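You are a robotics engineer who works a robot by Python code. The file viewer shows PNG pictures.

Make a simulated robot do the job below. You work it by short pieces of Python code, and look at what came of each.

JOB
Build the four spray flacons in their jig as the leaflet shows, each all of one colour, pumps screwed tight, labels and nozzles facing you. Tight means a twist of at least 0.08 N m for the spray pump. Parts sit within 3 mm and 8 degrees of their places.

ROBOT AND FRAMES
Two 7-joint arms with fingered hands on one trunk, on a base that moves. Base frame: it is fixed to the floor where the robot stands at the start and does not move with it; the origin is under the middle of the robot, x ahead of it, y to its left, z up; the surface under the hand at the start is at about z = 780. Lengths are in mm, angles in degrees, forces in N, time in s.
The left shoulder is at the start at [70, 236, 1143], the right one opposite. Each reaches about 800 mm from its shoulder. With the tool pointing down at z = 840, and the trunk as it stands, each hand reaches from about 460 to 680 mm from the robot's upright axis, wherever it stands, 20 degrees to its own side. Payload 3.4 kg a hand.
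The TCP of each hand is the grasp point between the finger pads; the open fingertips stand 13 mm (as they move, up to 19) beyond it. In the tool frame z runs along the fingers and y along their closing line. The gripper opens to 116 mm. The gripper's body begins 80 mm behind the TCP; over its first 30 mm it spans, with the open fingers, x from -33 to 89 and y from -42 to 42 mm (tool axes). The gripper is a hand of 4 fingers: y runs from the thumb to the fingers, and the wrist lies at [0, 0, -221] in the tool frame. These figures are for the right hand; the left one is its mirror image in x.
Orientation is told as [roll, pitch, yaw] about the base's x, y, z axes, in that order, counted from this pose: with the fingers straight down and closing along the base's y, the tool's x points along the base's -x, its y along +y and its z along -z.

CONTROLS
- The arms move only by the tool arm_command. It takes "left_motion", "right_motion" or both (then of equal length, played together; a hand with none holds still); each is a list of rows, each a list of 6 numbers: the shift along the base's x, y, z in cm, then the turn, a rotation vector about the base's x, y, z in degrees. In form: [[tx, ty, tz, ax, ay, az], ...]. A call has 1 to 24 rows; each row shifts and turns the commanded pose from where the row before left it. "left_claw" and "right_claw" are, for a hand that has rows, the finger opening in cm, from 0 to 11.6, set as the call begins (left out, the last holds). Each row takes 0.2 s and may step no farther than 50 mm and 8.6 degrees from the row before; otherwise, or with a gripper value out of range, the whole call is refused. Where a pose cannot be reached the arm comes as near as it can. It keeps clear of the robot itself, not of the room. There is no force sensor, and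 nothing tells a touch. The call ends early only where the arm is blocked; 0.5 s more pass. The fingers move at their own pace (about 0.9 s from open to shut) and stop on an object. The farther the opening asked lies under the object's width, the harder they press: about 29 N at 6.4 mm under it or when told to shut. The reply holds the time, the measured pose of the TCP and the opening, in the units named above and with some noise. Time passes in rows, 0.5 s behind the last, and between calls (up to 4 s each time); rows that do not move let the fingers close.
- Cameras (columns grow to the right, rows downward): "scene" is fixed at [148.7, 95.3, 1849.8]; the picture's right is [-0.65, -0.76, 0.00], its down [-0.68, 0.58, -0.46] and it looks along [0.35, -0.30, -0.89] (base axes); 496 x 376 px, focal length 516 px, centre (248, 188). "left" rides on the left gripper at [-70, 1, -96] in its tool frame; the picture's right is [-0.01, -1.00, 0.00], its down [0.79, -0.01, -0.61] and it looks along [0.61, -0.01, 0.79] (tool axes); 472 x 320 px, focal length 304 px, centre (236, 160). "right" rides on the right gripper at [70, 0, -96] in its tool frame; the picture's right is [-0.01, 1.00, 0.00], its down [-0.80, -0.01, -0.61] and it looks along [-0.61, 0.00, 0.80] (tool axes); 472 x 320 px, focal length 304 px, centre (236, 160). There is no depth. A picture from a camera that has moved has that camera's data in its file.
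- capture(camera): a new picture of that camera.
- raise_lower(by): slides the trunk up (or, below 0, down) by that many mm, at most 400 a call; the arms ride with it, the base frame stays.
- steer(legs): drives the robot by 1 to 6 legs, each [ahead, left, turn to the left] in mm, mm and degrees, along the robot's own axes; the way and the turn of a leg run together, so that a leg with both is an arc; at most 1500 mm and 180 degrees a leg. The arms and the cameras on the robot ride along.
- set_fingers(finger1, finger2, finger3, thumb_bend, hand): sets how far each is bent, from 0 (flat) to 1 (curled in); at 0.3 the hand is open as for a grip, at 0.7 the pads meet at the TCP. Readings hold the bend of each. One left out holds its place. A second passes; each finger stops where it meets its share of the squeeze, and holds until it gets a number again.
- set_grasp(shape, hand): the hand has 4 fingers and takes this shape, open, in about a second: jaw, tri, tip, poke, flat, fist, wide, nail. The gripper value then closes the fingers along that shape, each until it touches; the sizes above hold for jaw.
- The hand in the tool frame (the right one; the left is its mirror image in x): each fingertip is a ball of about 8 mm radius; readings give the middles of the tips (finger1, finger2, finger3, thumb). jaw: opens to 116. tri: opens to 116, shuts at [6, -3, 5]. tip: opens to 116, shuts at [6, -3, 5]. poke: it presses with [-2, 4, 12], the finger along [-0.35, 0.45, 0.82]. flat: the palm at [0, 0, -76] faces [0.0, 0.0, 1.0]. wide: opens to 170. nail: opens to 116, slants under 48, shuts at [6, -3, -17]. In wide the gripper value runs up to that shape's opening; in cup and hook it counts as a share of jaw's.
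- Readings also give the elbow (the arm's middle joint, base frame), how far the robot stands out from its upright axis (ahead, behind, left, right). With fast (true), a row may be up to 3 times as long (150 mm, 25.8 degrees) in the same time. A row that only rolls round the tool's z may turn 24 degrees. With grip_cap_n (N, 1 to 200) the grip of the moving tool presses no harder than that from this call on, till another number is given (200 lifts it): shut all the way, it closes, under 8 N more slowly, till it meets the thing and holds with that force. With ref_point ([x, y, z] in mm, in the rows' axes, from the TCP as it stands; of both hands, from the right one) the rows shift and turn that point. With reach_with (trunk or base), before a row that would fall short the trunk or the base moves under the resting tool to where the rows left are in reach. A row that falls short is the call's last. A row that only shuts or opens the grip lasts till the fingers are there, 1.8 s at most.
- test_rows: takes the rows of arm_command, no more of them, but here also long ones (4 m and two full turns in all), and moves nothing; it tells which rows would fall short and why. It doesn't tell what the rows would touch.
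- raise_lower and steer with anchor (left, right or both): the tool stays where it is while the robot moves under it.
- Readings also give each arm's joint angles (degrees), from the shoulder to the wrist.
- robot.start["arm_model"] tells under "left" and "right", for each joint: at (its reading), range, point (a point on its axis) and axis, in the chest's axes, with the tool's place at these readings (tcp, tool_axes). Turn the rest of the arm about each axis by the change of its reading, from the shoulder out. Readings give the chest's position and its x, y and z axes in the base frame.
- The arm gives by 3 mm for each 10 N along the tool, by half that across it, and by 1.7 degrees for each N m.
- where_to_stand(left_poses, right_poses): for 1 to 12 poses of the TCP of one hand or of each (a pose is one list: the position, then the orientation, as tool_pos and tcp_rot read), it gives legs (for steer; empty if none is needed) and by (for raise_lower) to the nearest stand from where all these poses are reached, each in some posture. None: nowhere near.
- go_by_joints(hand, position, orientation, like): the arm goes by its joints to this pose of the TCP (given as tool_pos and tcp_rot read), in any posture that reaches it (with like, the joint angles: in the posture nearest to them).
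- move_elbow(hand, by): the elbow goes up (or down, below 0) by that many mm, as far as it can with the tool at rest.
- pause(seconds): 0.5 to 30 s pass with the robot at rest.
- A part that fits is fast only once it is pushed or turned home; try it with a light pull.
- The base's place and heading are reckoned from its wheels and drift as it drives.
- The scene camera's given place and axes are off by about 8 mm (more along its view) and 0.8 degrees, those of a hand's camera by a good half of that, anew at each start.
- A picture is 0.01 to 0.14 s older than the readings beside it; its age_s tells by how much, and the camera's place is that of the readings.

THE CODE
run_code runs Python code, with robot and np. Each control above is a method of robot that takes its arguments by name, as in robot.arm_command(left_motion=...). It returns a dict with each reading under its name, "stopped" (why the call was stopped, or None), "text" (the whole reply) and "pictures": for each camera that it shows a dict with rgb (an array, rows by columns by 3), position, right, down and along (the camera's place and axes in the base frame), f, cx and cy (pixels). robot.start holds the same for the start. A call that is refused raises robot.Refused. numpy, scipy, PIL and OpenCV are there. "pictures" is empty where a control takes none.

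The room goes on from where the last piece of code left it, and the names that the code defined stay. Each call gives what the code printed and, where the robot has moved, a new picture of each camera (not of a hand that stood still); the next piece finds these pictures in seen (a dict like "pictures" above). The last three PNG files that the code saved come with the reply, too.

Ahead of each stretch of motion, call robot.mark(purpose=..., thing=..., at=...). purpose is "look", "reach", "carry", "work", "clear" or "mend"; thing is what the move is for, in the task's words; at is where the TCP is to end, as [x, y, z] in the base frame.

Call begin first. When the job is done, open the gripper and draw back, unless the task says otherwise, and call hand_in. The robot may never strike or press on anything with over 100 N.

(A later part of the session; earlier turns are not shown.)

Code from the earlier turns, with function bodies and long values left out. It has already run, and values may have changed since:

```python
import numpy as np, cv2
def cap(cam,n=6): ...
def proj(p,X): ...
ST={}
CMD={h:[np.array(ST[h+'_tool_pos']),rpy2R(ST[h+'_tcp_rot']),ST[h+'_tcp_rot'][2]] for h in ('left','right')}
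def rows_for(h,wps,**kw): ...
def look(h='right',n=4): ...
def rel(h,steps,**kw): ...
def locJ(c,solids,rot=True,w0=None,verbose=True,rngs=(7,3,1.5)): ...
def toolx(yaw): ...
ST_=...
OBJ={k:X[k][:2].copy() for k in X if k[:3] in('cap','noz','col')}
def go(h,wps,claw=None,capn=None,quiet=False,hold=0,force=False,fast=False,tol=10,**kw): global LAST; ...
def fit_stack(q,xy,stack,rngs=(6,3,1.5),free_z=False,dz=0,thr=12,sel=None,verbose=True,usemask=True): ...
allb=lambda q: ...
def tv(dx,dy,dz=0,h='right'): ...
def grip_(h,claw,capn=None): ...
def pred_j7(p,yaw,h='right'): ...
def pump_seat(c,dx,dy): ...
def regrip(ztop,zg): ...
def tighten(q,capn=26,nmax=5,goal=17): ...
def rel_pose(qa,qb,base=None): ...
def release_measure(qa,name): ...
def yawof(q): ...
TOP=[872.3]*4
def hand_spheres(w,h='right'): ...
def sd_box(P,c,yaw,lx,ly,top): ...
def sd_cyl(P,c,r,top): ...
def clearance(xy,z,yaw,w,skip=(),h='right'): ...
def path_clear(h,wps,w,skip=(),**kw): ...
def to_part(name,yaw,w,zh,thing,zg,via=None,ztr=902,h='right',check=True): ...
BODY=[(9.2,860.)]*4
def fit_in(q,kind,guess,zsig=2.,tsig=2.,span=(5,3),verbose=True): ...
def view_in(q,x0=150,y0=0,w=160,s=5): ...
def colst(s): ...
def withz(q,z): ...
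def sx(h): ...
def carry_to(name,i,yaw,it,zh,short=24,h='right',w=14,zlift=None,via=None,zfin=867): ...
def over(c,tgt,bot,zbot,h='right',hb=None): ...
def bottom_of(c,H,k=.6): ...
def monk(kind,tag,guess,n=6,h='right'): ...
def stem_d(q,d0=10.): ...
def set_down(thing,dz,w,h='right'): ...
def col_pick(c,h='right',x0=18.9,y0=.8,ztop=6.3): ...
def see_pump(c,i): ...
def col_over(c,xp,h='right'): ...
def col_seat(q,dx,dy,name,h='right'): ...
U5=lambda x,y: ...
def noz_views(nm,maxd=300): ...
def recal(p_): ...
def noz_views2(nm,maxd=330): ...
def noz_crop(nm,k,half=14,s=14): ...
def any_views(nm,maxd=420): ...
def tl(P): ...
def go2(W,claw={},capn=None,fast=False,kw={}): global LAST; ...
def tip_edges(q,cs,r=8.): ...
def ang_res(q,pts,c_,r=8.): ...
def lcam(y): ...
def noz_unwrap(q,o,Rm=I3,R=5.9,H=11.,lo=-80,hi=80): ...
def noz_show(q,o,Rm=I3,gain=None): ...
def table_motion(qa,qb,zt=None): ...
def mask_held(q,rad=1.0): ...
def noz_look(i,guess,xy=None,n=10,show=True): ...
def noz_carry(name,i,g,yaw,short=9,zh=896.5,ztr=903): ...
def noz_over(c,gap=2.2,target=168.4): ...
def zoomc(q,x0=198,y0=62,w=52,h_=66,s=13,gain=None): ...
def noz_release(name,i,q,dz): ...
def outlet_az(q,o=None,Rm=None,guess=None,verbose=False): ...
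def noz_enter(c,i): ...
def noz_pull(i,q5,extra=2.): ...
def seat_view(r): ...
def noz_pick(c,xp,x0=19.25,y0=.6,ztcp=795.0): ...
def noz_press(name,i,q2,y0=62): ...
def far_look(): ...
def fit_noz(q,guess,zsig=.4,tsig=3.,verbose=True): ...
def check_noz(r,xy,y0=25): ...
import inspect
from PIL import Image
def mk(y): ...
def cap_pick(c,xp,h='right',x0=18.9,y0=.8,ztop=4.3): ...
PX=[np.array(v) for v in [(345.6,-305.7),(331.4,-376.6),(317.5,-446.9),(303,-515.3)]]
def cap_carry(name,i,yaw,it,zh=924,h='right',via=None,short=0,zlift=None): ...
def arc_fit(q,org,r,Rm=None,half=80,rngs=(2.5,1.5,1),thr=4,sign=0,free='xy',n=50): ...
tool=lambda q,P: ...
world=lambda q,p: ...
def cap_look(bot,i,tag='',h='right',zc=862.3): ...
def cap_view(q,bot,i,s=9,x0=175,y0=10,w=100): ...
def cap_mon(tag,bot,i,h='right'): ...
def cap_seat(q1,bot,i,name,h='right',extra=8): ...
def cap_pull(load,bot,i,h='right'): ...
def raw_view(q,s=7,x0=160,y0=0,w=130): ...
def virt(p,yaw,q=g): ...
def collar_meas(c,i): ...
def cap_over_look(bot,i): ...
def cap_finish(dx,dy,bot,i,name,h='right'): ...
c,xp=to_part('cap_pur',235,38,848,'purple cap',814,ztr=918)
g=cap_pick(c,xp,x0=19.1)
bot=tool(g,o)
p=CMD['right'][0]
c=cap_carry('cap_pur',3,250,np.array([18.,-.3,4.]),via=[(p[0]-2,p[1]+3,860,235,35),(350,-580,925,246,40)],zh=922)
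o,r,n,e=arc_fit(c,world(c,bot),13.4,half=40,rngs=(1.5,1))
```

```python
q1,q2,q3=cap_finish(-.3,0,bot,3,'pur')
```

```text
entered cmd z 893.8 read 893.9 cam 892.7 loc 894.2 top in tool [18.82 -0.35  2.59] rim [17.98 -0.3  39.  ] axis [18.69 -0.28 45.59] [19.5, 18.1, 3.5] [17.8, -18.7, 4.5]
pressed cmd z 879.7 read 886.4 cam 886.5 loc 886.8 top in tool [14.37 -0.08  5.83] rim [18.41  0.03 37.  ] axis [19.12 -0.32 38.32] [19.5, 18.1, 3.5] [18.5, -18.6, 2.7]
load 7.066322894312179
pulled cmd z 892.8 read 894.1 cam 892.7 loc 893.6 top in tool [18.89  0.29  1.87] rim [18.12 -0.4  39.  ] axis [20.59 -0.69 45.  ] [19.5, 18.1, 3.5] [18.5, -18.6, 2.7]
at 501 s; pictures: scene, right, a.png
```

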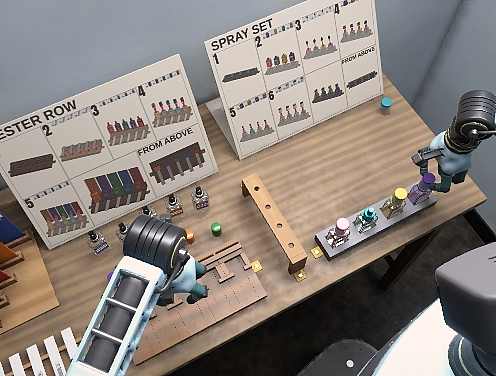

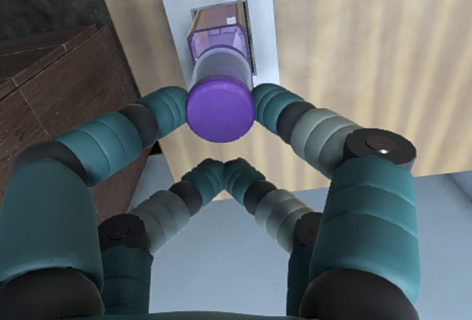

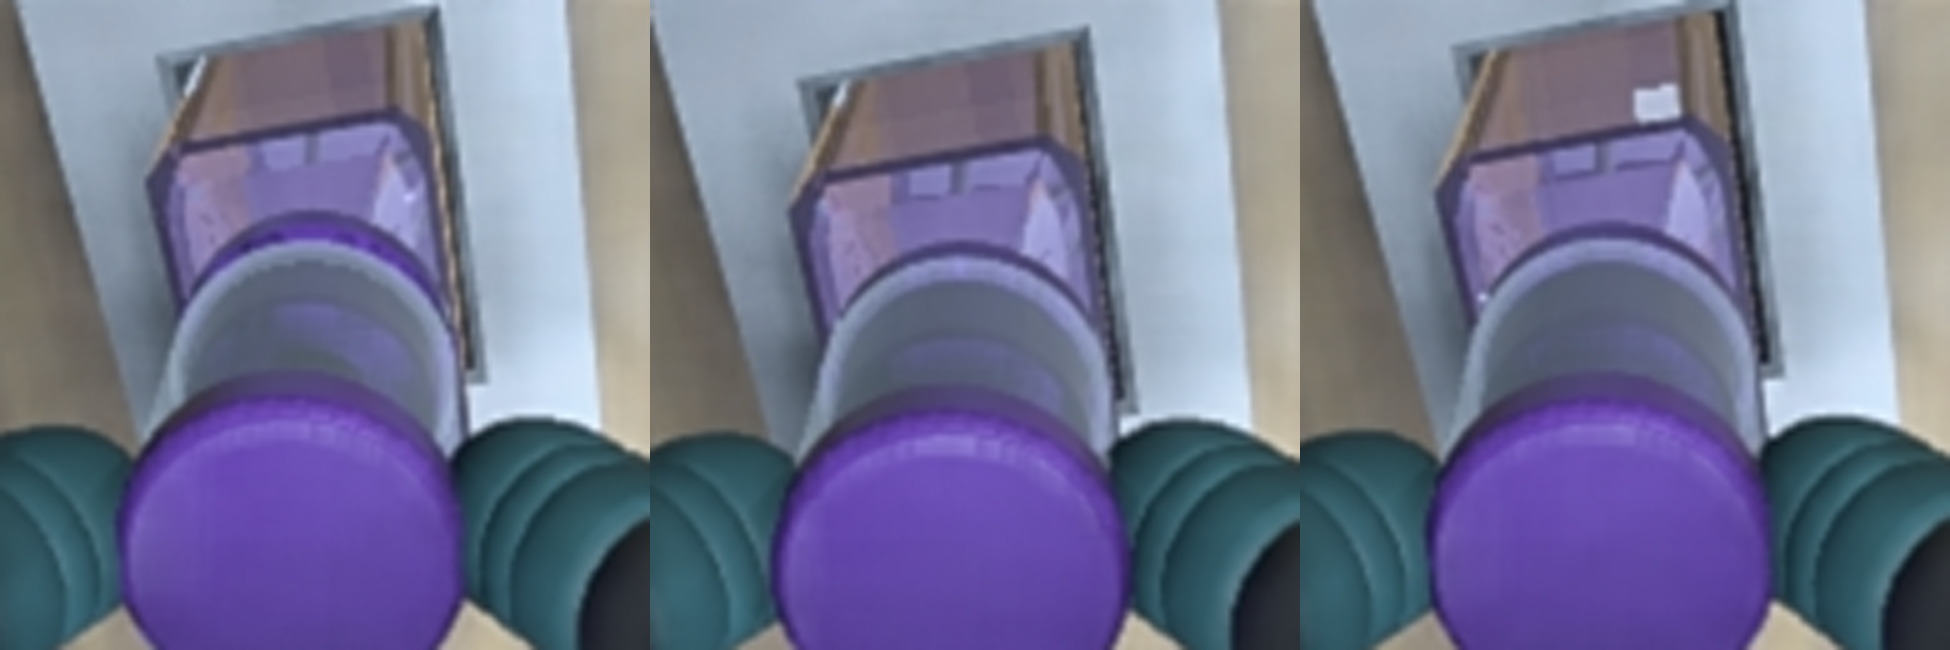

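```python
rel('right',[(tv(1.,0,-5.6),0,4)],ease=False,quiet=True)
robot.mark(purpose='clear',thing='purple cap',at=[float(v) for v in CMD['right'][0]+[0,0,30]]); grip_('right',38); TOP[3]=885; BODY[3]=(13.5,885)
qq=look('right',6); ql=locJ(qq,allb,rngs=(4,2.5,1.5)); print(fit_in(qq,'cap',[19,1,3],tsig=.3),ql['t']+ql['Rt']@qq['it'])
Image.fromarray(raw_view(qq)).save('b.png')
OBJ['cap_teal']=np.array([526.3,-650.5])
for yw in range(170,280,10):
    p=OBJ['cap_teal']-19*toolx(yw); print(yw,round(pred_j7(np.r_[p,830],yw)),clearance(p,814,yw,38,('cap_teal',)),clearance(p,848,yw,38,('cap_teal',)))
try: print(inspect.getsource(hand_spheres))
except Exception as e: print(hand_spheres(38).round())
```

```text
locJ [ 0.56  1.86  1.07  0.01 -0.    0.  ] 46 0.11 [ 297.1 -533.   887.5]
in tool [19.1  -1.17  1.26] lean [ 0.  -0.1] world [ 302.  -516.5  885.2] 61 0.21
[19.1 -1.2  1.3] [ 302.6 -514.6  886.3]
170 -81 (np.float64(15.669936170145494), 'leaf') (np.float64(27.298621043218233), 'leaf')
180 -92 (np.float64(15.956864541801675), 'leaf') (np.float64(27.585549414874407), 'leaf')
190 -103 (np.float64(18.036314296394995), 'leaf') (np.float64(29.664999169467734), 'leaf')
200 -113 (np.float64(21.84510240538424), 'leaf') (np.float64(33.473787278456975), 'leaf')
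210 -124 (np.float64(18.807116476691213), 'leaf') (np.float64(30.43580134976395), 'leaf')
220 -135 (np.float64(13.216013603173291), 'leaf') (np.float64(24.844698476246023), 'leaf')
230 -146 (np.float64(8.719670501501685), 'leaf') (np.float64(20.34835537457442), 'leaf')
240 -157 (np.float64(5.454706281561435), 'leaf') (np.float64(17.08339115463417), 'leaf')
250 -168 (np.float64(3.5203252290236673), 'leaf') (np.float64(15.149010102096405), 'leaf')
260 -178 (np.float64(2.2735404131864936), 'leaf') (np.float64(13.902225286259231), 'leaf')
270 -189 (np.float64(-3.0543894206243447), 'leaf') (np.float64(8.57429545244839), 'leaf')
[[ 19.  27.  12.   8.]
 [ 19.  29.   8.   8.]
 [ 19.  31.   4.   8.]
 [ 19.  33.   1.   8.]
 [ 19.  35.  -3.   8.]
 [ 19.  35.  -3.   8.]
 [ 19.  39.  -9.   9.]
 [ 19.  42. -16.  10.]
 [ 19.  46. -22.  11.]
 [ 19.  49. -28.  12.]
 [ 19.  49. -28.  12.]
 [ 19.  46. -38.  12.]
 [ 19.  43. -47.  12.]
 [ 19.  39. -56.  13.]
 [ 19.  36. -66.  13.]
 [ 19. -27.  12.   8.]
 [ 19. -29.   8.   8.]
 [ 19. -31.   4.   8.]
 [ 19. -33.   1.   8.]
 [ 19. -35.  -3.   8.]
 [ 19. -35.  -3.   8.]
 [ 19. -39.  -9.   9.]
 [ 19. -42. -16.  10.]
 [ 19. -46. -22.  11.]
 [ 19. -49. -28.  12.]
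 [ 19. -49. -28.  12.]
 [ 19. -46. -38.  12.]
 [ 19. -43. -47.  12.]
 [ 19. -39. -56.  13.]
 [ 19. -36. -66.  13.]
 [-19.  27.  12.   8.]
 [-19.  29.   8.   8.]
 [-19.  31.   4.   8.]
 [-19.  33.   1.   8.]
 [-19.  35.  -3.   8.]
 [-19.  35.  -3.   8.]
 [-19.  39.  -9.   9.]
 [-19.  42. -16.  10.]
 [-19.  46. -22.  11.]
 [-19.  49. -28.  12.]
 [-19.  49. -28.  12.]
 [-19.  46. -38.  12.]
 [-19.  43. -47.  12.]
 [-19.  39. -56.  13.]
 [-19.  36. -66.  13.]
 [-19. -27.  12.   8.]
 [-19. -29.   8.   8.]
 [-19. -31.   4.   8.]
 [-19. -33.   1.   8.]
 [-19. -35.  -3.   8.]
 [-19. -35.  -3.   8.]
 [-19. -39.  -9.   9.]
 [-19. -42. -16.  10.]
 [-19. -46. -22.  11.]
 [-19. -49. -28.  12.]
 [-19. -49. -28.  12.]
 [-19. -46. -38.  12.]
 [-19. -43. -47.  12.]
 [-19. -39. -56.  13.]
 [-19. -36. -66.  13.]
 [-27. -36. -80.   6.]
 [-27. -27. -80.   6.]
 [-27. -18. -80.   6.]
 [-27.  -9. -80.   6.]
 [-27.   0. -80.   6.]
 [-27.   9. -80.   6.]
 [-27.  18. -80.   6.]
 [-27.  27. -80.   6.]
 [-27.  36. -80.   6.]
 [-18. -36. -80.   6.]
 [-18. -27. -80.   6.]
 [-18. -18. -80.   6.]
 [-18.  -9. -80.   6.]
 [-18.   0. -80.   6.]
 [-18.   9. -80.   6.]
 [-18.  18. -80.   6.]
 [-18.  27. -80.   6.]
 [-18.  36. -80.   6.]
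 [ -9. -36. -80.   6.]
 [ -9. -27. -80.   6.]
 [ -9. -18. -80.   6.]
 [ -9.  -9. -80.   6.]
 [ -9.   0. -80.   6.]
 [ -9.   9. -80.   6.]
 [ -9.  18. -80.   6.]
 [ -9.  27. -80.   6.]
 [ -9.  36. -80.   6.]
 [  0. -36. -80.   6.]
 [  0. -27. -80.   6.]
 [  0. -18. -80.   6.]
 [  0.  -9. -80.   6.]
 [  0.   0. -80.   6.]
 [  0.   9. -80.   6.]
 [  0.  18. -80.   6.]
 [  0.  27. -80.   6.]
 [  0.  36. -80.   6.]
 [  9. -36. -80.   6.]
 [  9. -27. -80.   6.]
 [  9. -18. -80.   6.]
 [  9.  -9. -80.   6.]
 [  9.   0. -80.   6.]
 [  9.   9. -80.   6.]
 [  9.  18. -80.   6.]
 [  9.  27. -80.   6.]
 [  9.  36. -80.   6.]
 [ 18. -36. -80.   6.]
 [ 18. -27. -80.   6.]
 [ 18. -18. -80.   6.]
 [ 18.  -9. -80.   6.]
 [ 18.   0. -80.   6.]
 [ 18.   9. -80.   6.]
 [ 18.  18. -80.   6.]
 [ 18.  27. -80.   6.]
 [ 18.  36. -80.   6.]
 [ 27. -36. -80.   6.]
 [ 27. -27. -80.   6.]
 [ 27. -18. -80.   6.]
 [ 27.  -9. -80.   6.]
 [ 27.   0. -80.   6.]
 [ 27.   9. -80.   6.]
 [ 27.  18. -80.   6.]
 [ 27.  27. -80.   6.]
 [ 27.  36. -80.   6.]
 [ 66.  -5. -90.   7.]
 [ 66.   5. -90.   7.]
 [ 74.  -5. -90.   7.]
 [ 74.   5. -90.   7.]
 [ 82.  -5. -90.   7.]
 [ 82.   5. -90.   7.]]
at 503 s; pictures: scene, right, b.png
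```

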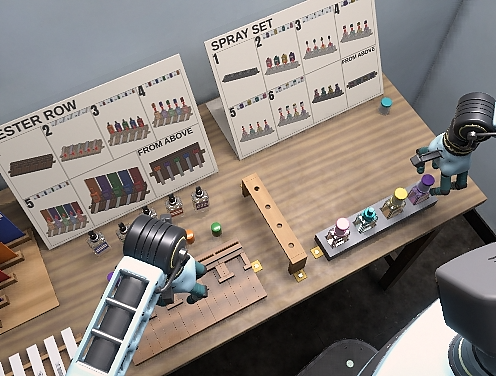

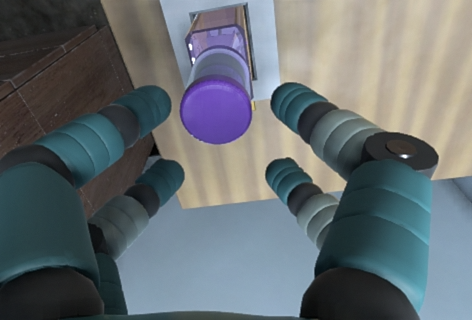

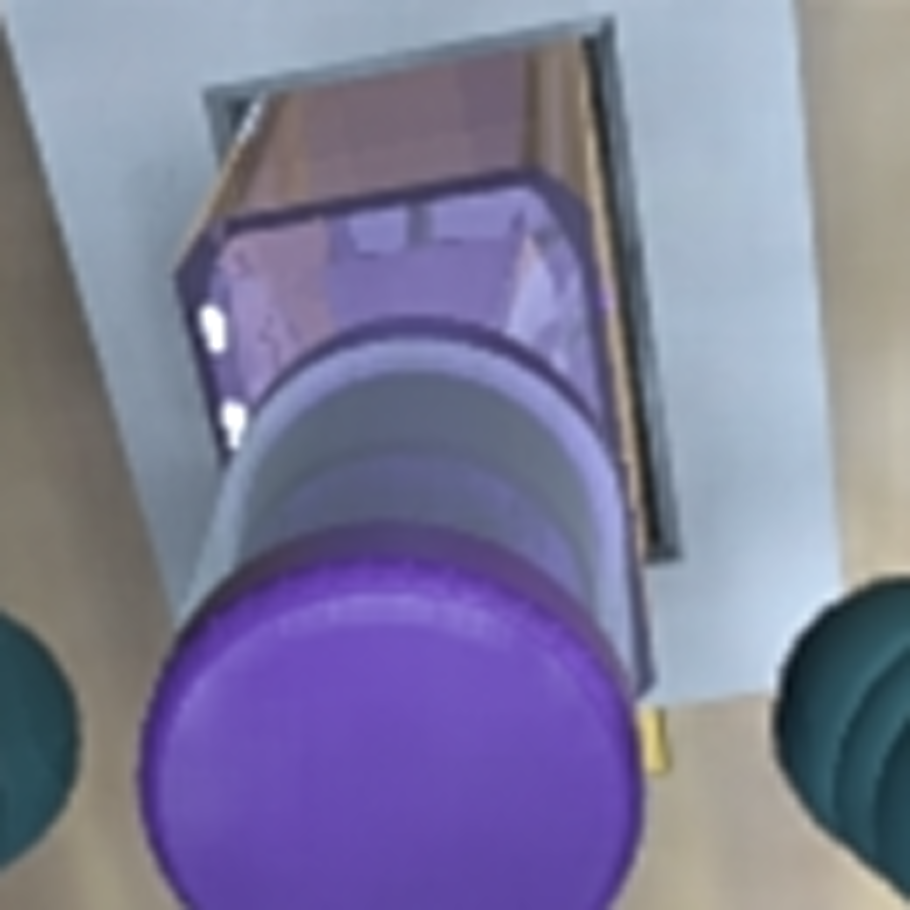

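```python
c,xp=to_part('cap_teal',205,38,848,'teal cap',814,ztr=918)
```

```text
clear (np.float64(1.6), 'p3', array([ 304., -538.,  905.,  249.]))
[508.6, -656.5, 849.0] [ 509.3 -658.4  848. ] [57.3, 62.1, -60.7, 63.4, -102.8, 83.2, -116.6] [206.2, -619.5, 1113.0]
fit [ 527.52 -651.41    0.  ] 62 0.39 in tool [19.12  5.1  38.82]
at 506 s; pictures: scene, right, a.png
```

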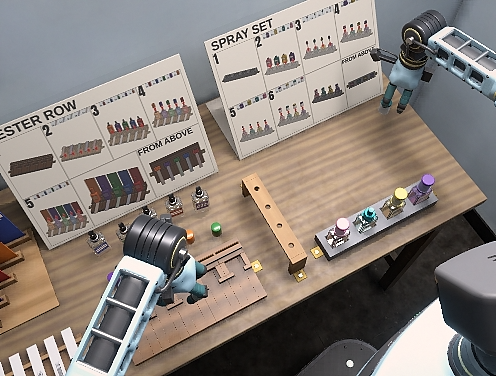

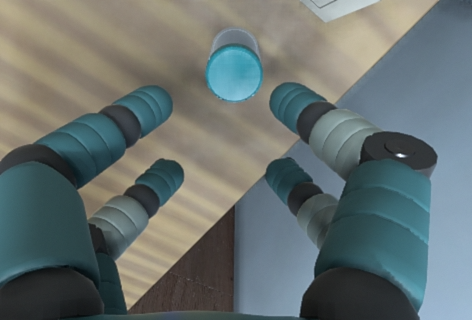

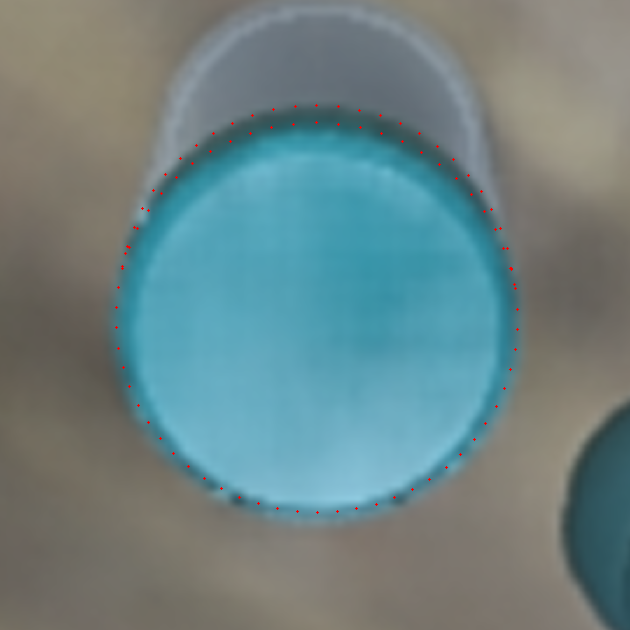

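```python
g=cap_pick(c,xp,x0=19.1)
o,r,n,e=arc_fit(g,world(g,[19,1,39]),13.4); bot=tool(g,o); print('rim',np.array2string(bot,precision=2),n,e)
for yw in (260,270,280,290): print(yw,clearance(PX[1]-18.5*toolx(yw),885,yw,38,('b1','p1')),clearance(PX[1]-18.5*toolx(yw),885,yw,4,('b1','p1')))
```

```text
in tool [19.64  0.63  5.46] lean [ 0.2 -0.3] world [ 526.4 -652.7  808.7] 60 0.25
[510.3, -660.1, 813.9] [ 508.3 -660.4  814.1] [ 511.1 -662.3  813.3]
[[18.4, 17.1, 3.9], [-19.4, 6.3, 3.9], [-18.8, -4.4, 4.3], [18.1, -19.7, 3.9]]
in tool [19.85 -0.99  4.29] lean [-3.   1.1] world [ 525.8 -651.1  809.9] 39 0.28
rim [18.12  0.16 39.  ] 40 0.3401395960995395
260 (np.float64(20.13399635431726), 'p2') (np.float64(12.902106884842638), 'p2')
270 (np.float64(12.857572893361947), 'p2') (np.float64(10.286448534385713), 'p2')
280 (np.float64(6.9418440685937455), 'p2') (np.float64(7.535858828676229), 'p2')
290 (np.float64(1.42525265483863), 'p2') (np.float64(6.285982876576915), 'p2')
at 510 s; pictures: scene, right, a.png
```

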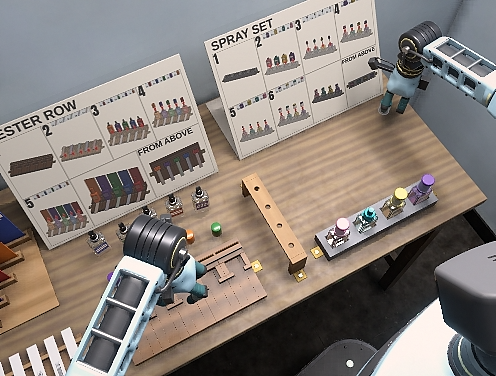

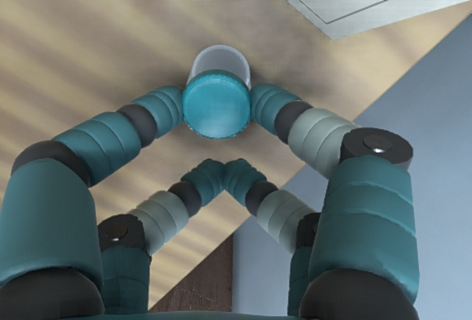

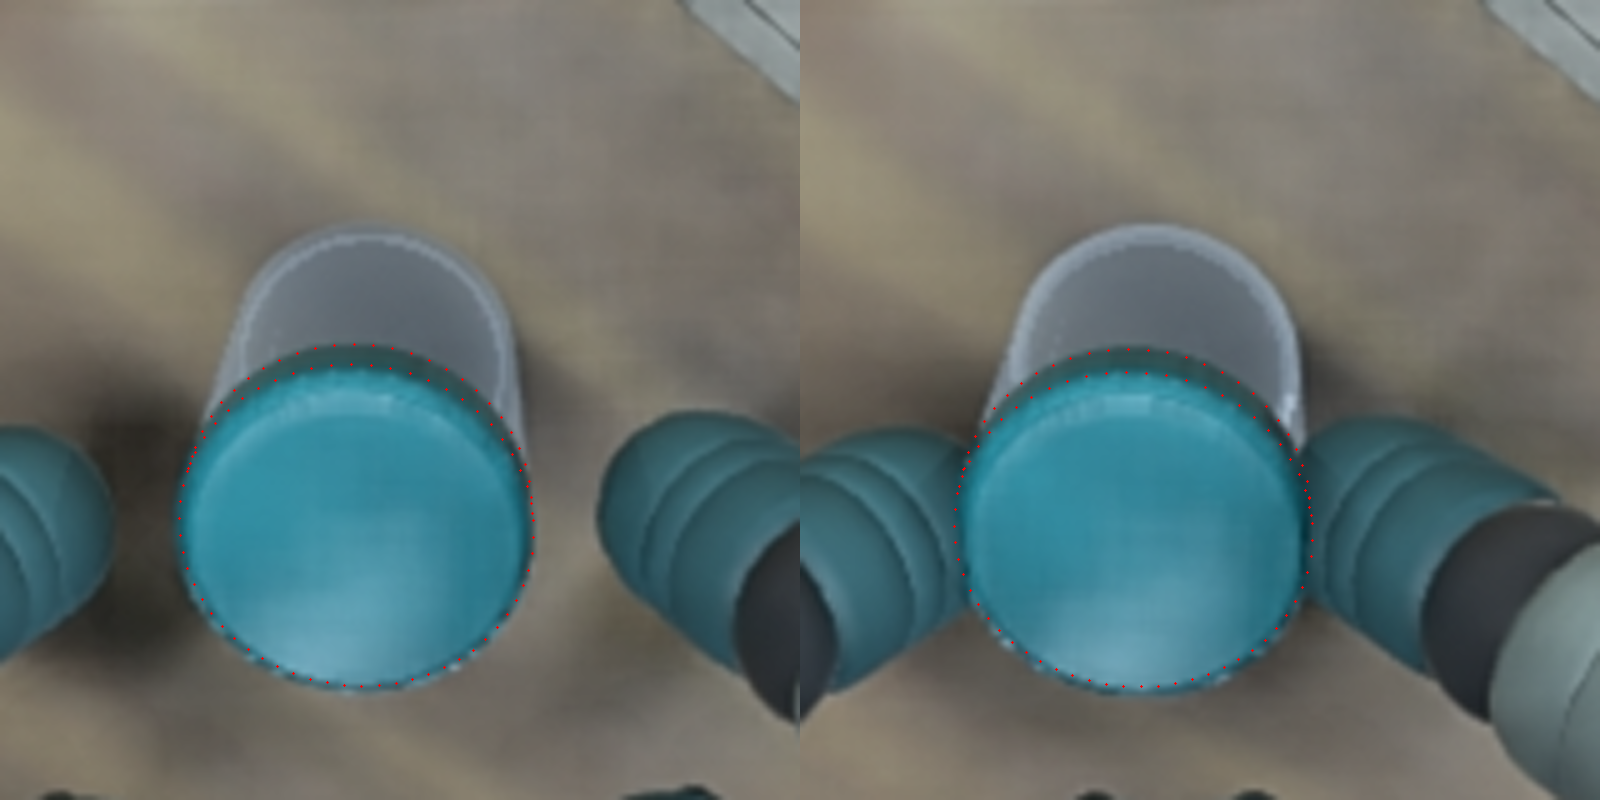

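```python
o,r,n,e=arc_fit(g,world(g,[19.5,-1.3,39]),13.4,rngs=(1.5,1)); bot=tool(g,o); print('rim',np.array2string(bot,precision=2),n,e)
p=CMD['right'][0]
c=cap_carry('cap_teal',1,259,np.array([19.2,-1.2,4.]),via=[(p[0]-6,p[1]+3,860,205,35),(400,-470,928,250,45),(365,-410,925,258,40)],zh=922)
out=collar_meas(c,1); o,r,n,e=arc_fit(c,world(c,bot),13.4,half=40,rngs=(1.5,1)); print('cap',np.array2string(tool(c,o),precision=2),n,round(e,2)); Image.fromarray(cap_view(c,bot,1,s=11)).save('a.png')
```

```text
rim [19.31 -1.01 39.  ] 50 0.07343246949321028
clear (np.float64(21.3), 'leaf', array([ 511., -662.,  815.,  205.]))
cap clear (np.float64(5.5), 1, array([ 329., -396.,  922.,  259.]))
[325.8, -394.4, 923.9] [ 328.9 -395.7  922. ] [52.6, 75.3, -59.8, 139.8, -100.9, 92.7, -106.9] [[18.4, 17.1, 3.9], [-19.4, 6.3, 3.9], [-18.8, -4.4, 4.3], [17.9, -18.9, 4.7]]
in tool [20.5  -0.66  2.82] lean [-1.5  0.6] world [ 330.  -373.5  922. ] 37 0.27
locJ [-0.67  0.69 -0.53  0.01  0.01  0.04] 88 0.12 [ 326.  -393.1  924.3]
11 862.3 [ 331.4 -376.1  862.3] [17.69  1.71 61.98] 49 0.11
11 848.6 [ 331.5 -375.6  848.6] [18.22  1.6  75.68] 50 0.06
13.3 848.6 [ 331.9 -374.8  848.6] [19.08  1.8  75.68] 50 0.14
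cap [19.6  -0.91 39.  ] 50 0.07
at 513 s; pictures: scene, right, a.png
```

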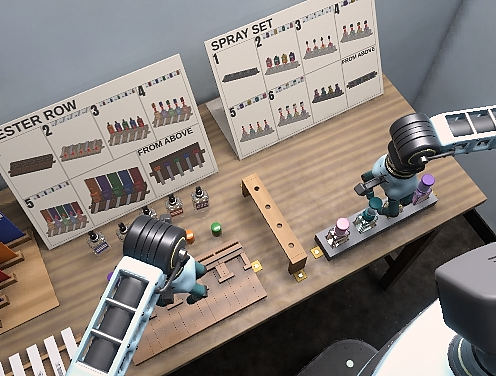

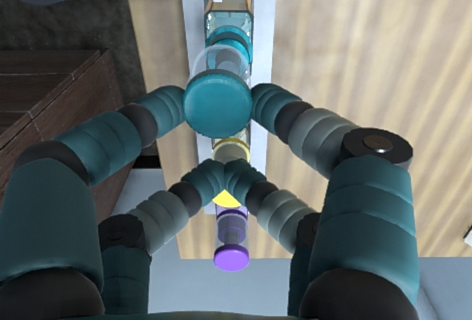

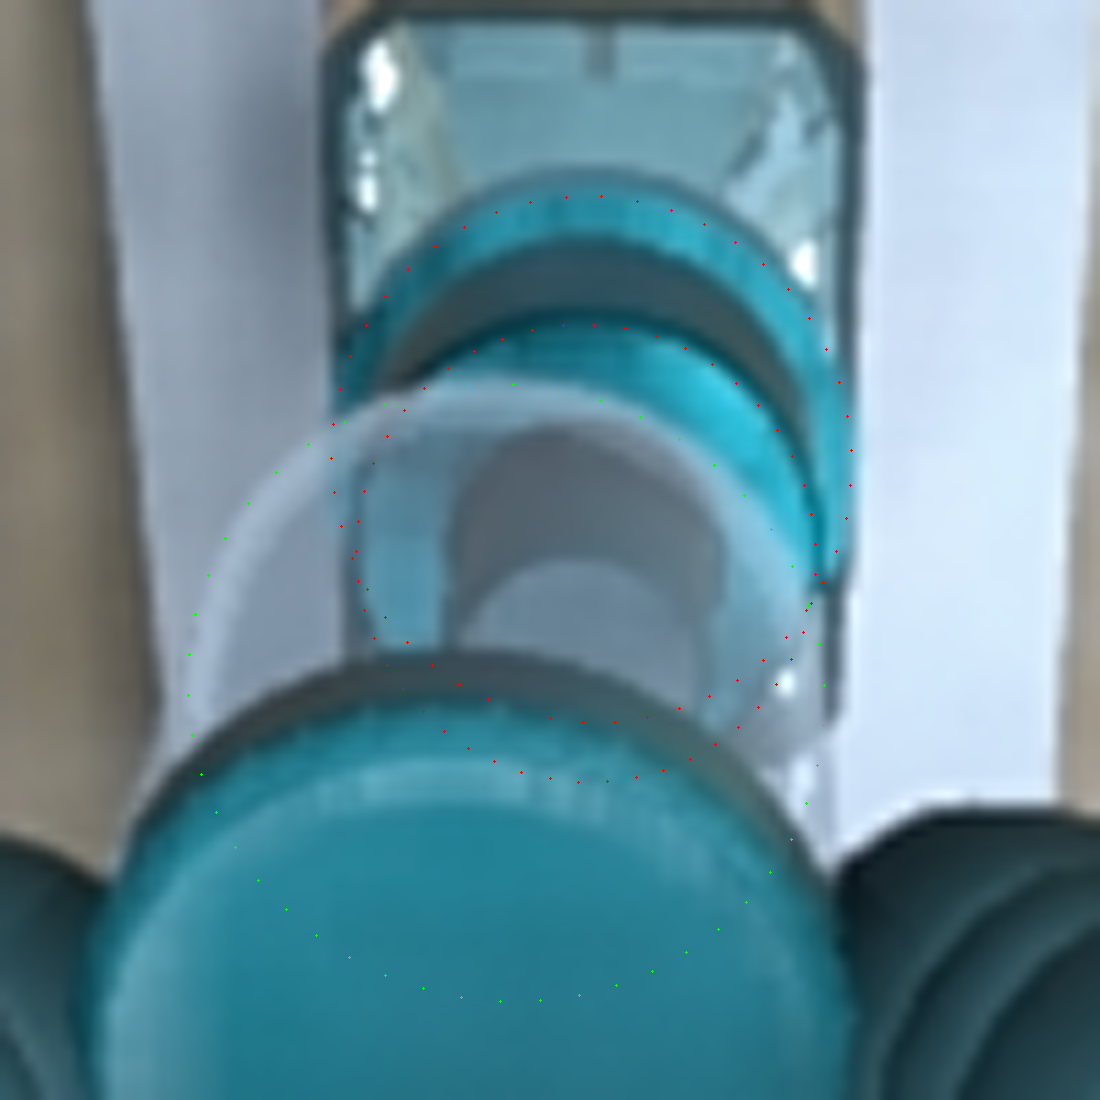

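```python
bot=np.array([19.25,-.92,40.])
over(c,[18.2,1.65],bot,865.)
q=cap_over_look(bot,1)
```

```text
move [-1.1  2.6] -19.268053756022482
cmd z 902.7 loc 904.6 expected [18.39 -1.22 56.03]
13.3 848.6 [ 331.9 -374.9  848.6] [20.12 -1.07 56.03] 49 0.11
11 848.6 [ 331.1 -377.7  848.6] [17.28 -1.26 56.03] 47 0.38
cap [19.29 -0.98 40.  ] 50 0.03
at 514 s; pictures: scene, right, a.png
```

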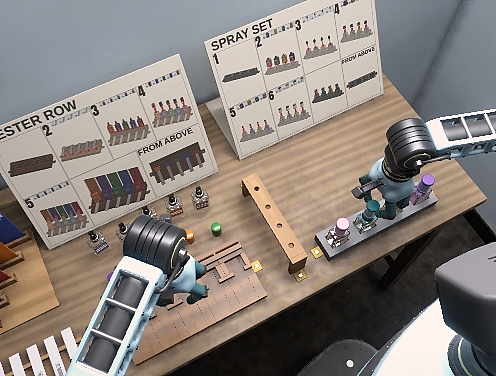

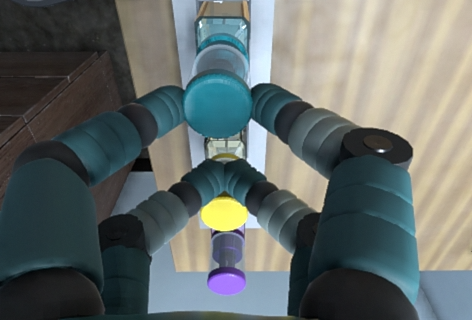

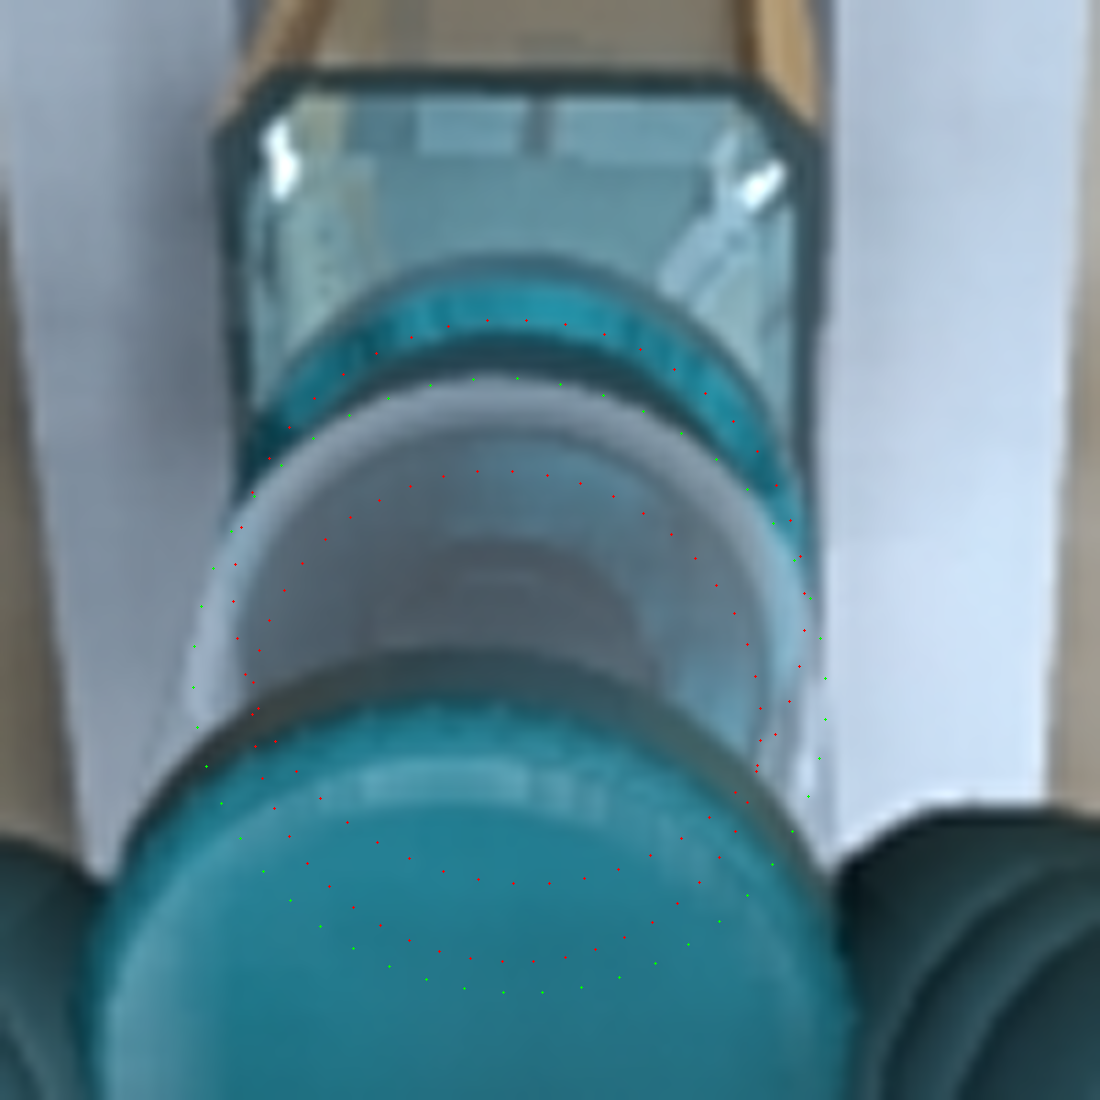

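```python
q1,q2,q3=cap_finish(0,-.1,bot,1,'teal')
```

```text
entered cmd z 893.7 read 894.8 cam 894.7 loc 895.4 top in tool [20.74 -0.56  2.21] rim [19.   -1.16 40.  ] axis [17.46 -1.86 46.82] [18.4, 17.1, 3.9] [17.9, -18.9, 4.7]
pressed cmd z 879.4 read 886.6 cam 886.5 loc 887.3 top in tool [19.34 -1.26  1.27] rim [19.4  -1.46 37.99] axis [16.87 -1.88 38.89] [18.7, 16.2, 4.1] [17.4, -18.9, 2.3]
load 7.90940865898051
pulled cmd z 893.3 read 894.6 cam 895.0 loc 894.5 top in tool [20.97 -0.47  1.87] rim [19.4  -0.98 40.  ] axis [17.76 -1.18 45.9 ] [18.7, 17.2, 4.3] [18.6, -19.2, 3.6]
at 517 s; pictures: scene, right, a.png
```

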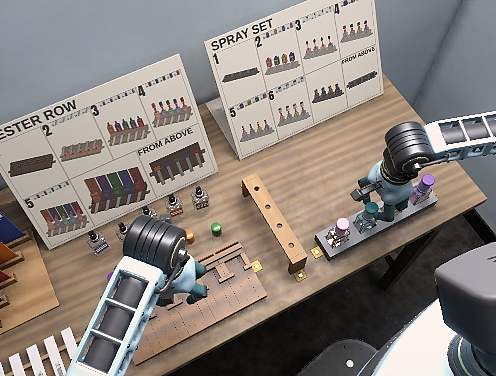

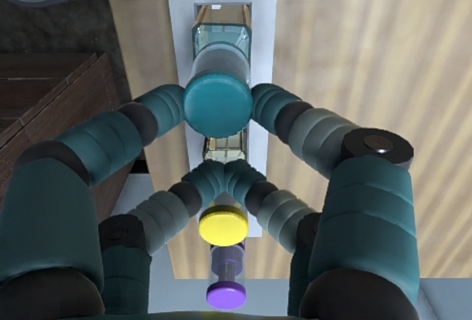

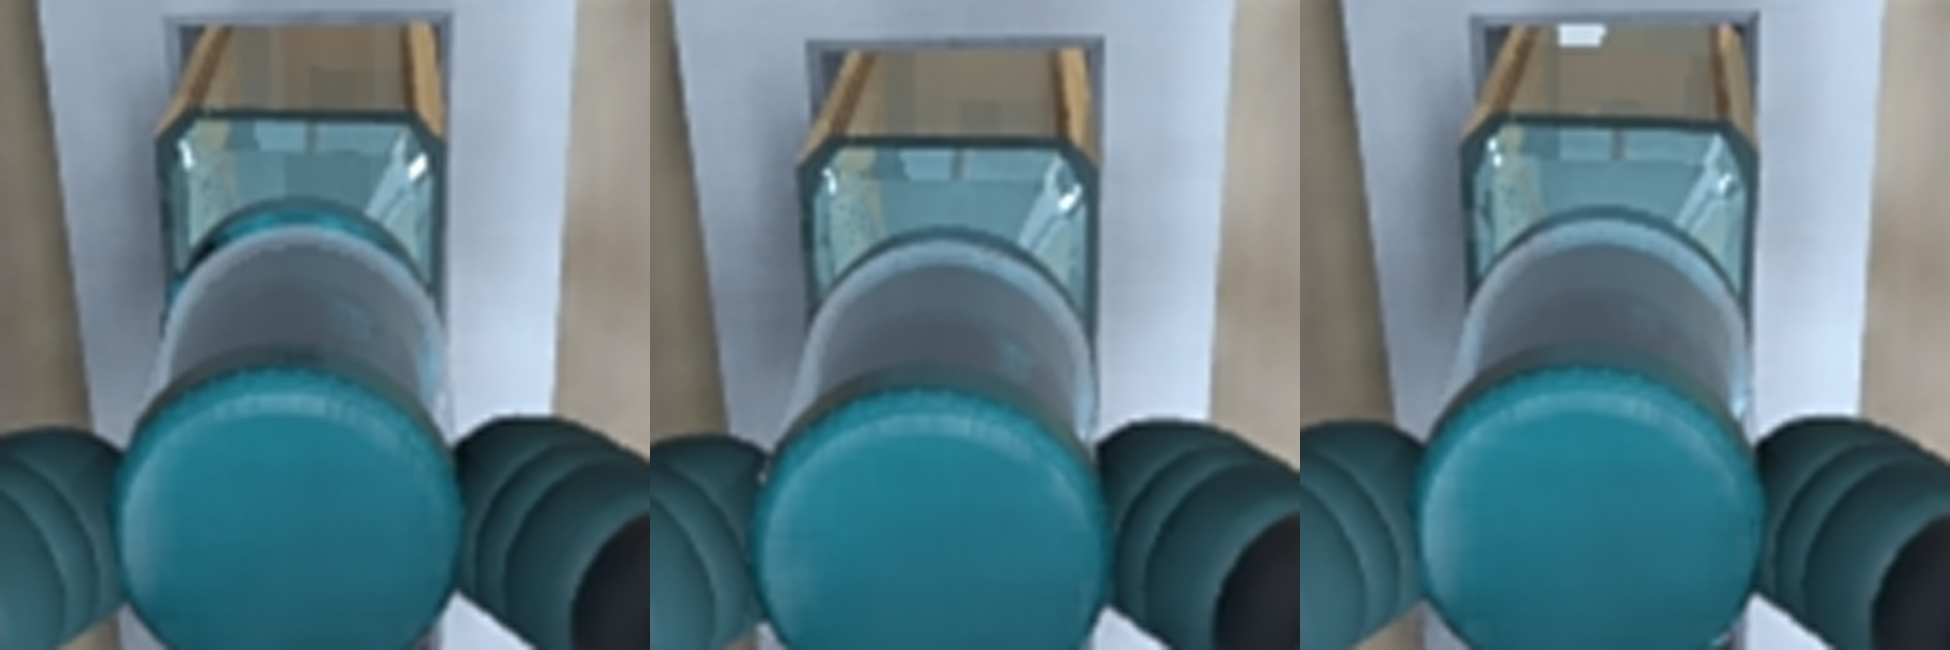

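```python
set_down('teal cap',-5.7,40); TOP[1]=885; BODY[1]=(13.5,885)
qq=look('right',8); ql=locJ(qq,allb,rngs=(4,2.5,1.5)); print(fit_in(qq,'cap',[19,1,3],tsig=.3),ql['t']+ql['Rt']@qq['it'])
Image.fromarray(cv2.resize(qq['rgb'][:,130:330],None,fx=4,fy=4,interpolation=cv2.INTER_CUBIC)).save('b.png')
print(ST['right_joint angles'],ST['right_elbow'],{k:v for k,v in ST.items() if 'base' in k or 'chest' in k or 'stand' in k})
```

```text
locJ [ 0.53 -0.18  0.59 -0.01 -0.    0.03] 150 0.12 [ 329.  -394.3  888.7]
in tool [19.88 -0.99  2.05] lean [0.1 0. ] world [ 331.4 -374.4  886.1] 58 0.22
[19.9 -1.   2.1] [ 331.9 -374.6  886.6]
[48.3, 74.5, -63.0, 137.4, -107.1, 88.4, -108.1] [154.0, -646.4, 1124.2] {'stands out': [505.0, 263.0, 512.0, 560.0], 'chest position': [4.1, -152.9, 1183.1], 'chest axes': [[1.0, 0.0017, -0.0022], [-0.0017, 1.0, 0.0002], [0.0022, -0.0002, 1.0]]}
at 519 s; pictures: scene, right, b.png
```

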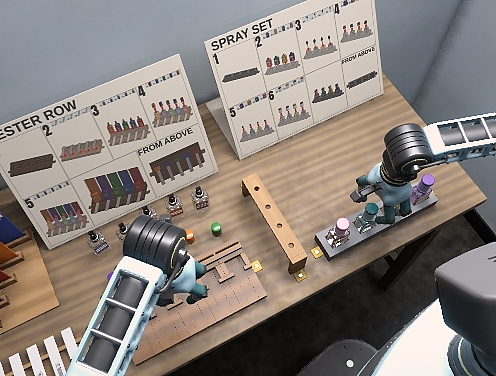

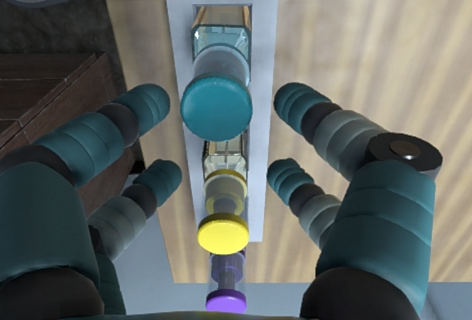

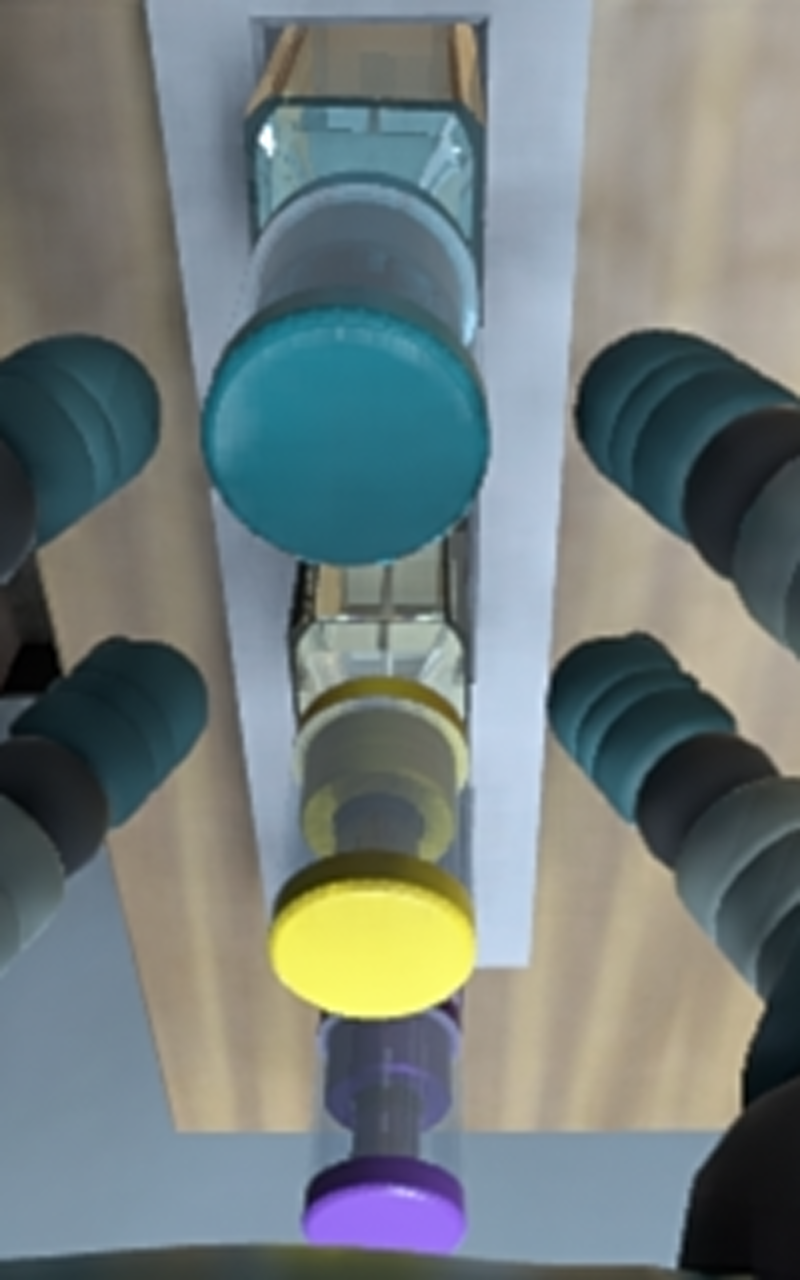

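```python
p=CMD['right'][0]
for tg,yw in (((300,-320,985),310),((280,-300,965),315),((270,-290,950),320),((300,-280,970),305),((260,-330,950),325)):
    wp=[(p[0],p[1],p[2]+34,259,20),(*tg,yw,40)]
    rows,sm=rows_for('right',wp,rad=8); t=robot.test_rows(right_motion=rows)['text']; v=virt(tg,yw,qq)
    print(tg,yw,round(pred_j7(np.array(tg,float),yw)),len(rows),t[:120].replace('\n',' '),path_clear('right',wp,40,(),rad=8),[tuple(proj(v,np.r_[PX[i],850][None])[0].round().astype(int).tolist()) for i in range(4)])
```

```text
(300, -320, 985) 310 -138 9 every row is in reach right fingertips at the last pose, as now bent (base frame): [[309.0, -285.0, 980.0], [333.0, -315 (np.float64(2.5), 'p1', array([ 331., -397.,  894.,  259.])) [(286, 74), (217, 124), (162, 165), (117, 198)]
(280, -300, 965) 315 -138 10 right hand would fall short: row 7, 9 (row 7: joint 4 at its end (1 is at the shoulder); short by 9.0 mm and 4.0 degrees (np.float64(2.5), 'p1', array([ 331., -397.,  897.,  259.])) [(283, 122), (211, 163), (152, 196), (103, 223)]
(270, -290, 950) 320 -141 10 right hand would fall short: row 7, 8, 10 (row 7: joint 4 at its end (1 is at the shoulder); short by 19.0 mm and 8.0 de (np.float64(2.5), 'p1', array([ 331., -397.,  894.,  259.])) [(276, 151), (201, 184), (137, 213), (83, 236)]
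(300, -280, 970) 305 -127 9 every row is in reach right fingertips at the last pose, as now bent (base frame): [[312.0, -246.0, 965.0], [333.0, -278 (np.float64(2.5), 'p1', array([ 331., -397.,  896.,  259.])) [(258, 116), (199, 165), (152, 205), (114, 236)]
(260, -330, 950) 325 -155 11 right hand would fall short: row 6, 7, 8, 9, 10, 11 (row 6: joint 4 at its end (1 is at the shoulder); short by 11.0 mm  (np.float64(2.5), 'p1', array([ 331., -397.,  894.,  259.])) [(320, 138), (234, 168), (161, 195), (98, 216)]
at 519 s; pictures: scene
```

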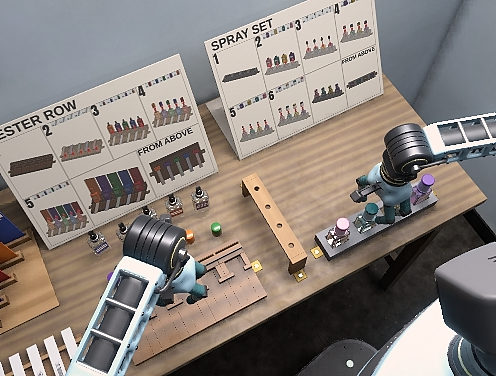

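```python
tg=(305,-310,1000)
robot.mark(purpose='clear',thing='spray flacons',at=[float(v) for v in tg])
go('right',[(p[0],p[1],p[2]+36,259,20),(*tg,310,40)],rad=8,claw=116,quiet=True)
print(ST['right_tool_pos'],ST['right_joint angles'],[ (k,v) for k,v in ST.items() if 'open' in k or 'claw' in k])
f=look('right',12); fl=locJ(f,allb,rngs=(5,2.5,1.5))
Image.fromarray(cv2.resize(f['rgb'][::-1,::-1],None,fx=4,fy=4,interpolation=cv2.INTER_CUBIC)).save('a.png')
s=cap('scene',10); Image.fromarray(cv2.resize(s['rgb'],None,fx=3,fy=3,interpolation=cv2.INTER_CUBIC)).save('b.png')
```

```text
[303.3, -307.9, 1000.6] [74.4, 55.0, -65.2, 141.3, -86.2, 104.3, -134.9] []
locJ [ 0.05 -0.48 -0.71 -0.01  0.01  0.02] 218 0.0 [ 303.6 -308.1 1000.9]
at 522 s; pictures: scene, right, a.png, b.png
```

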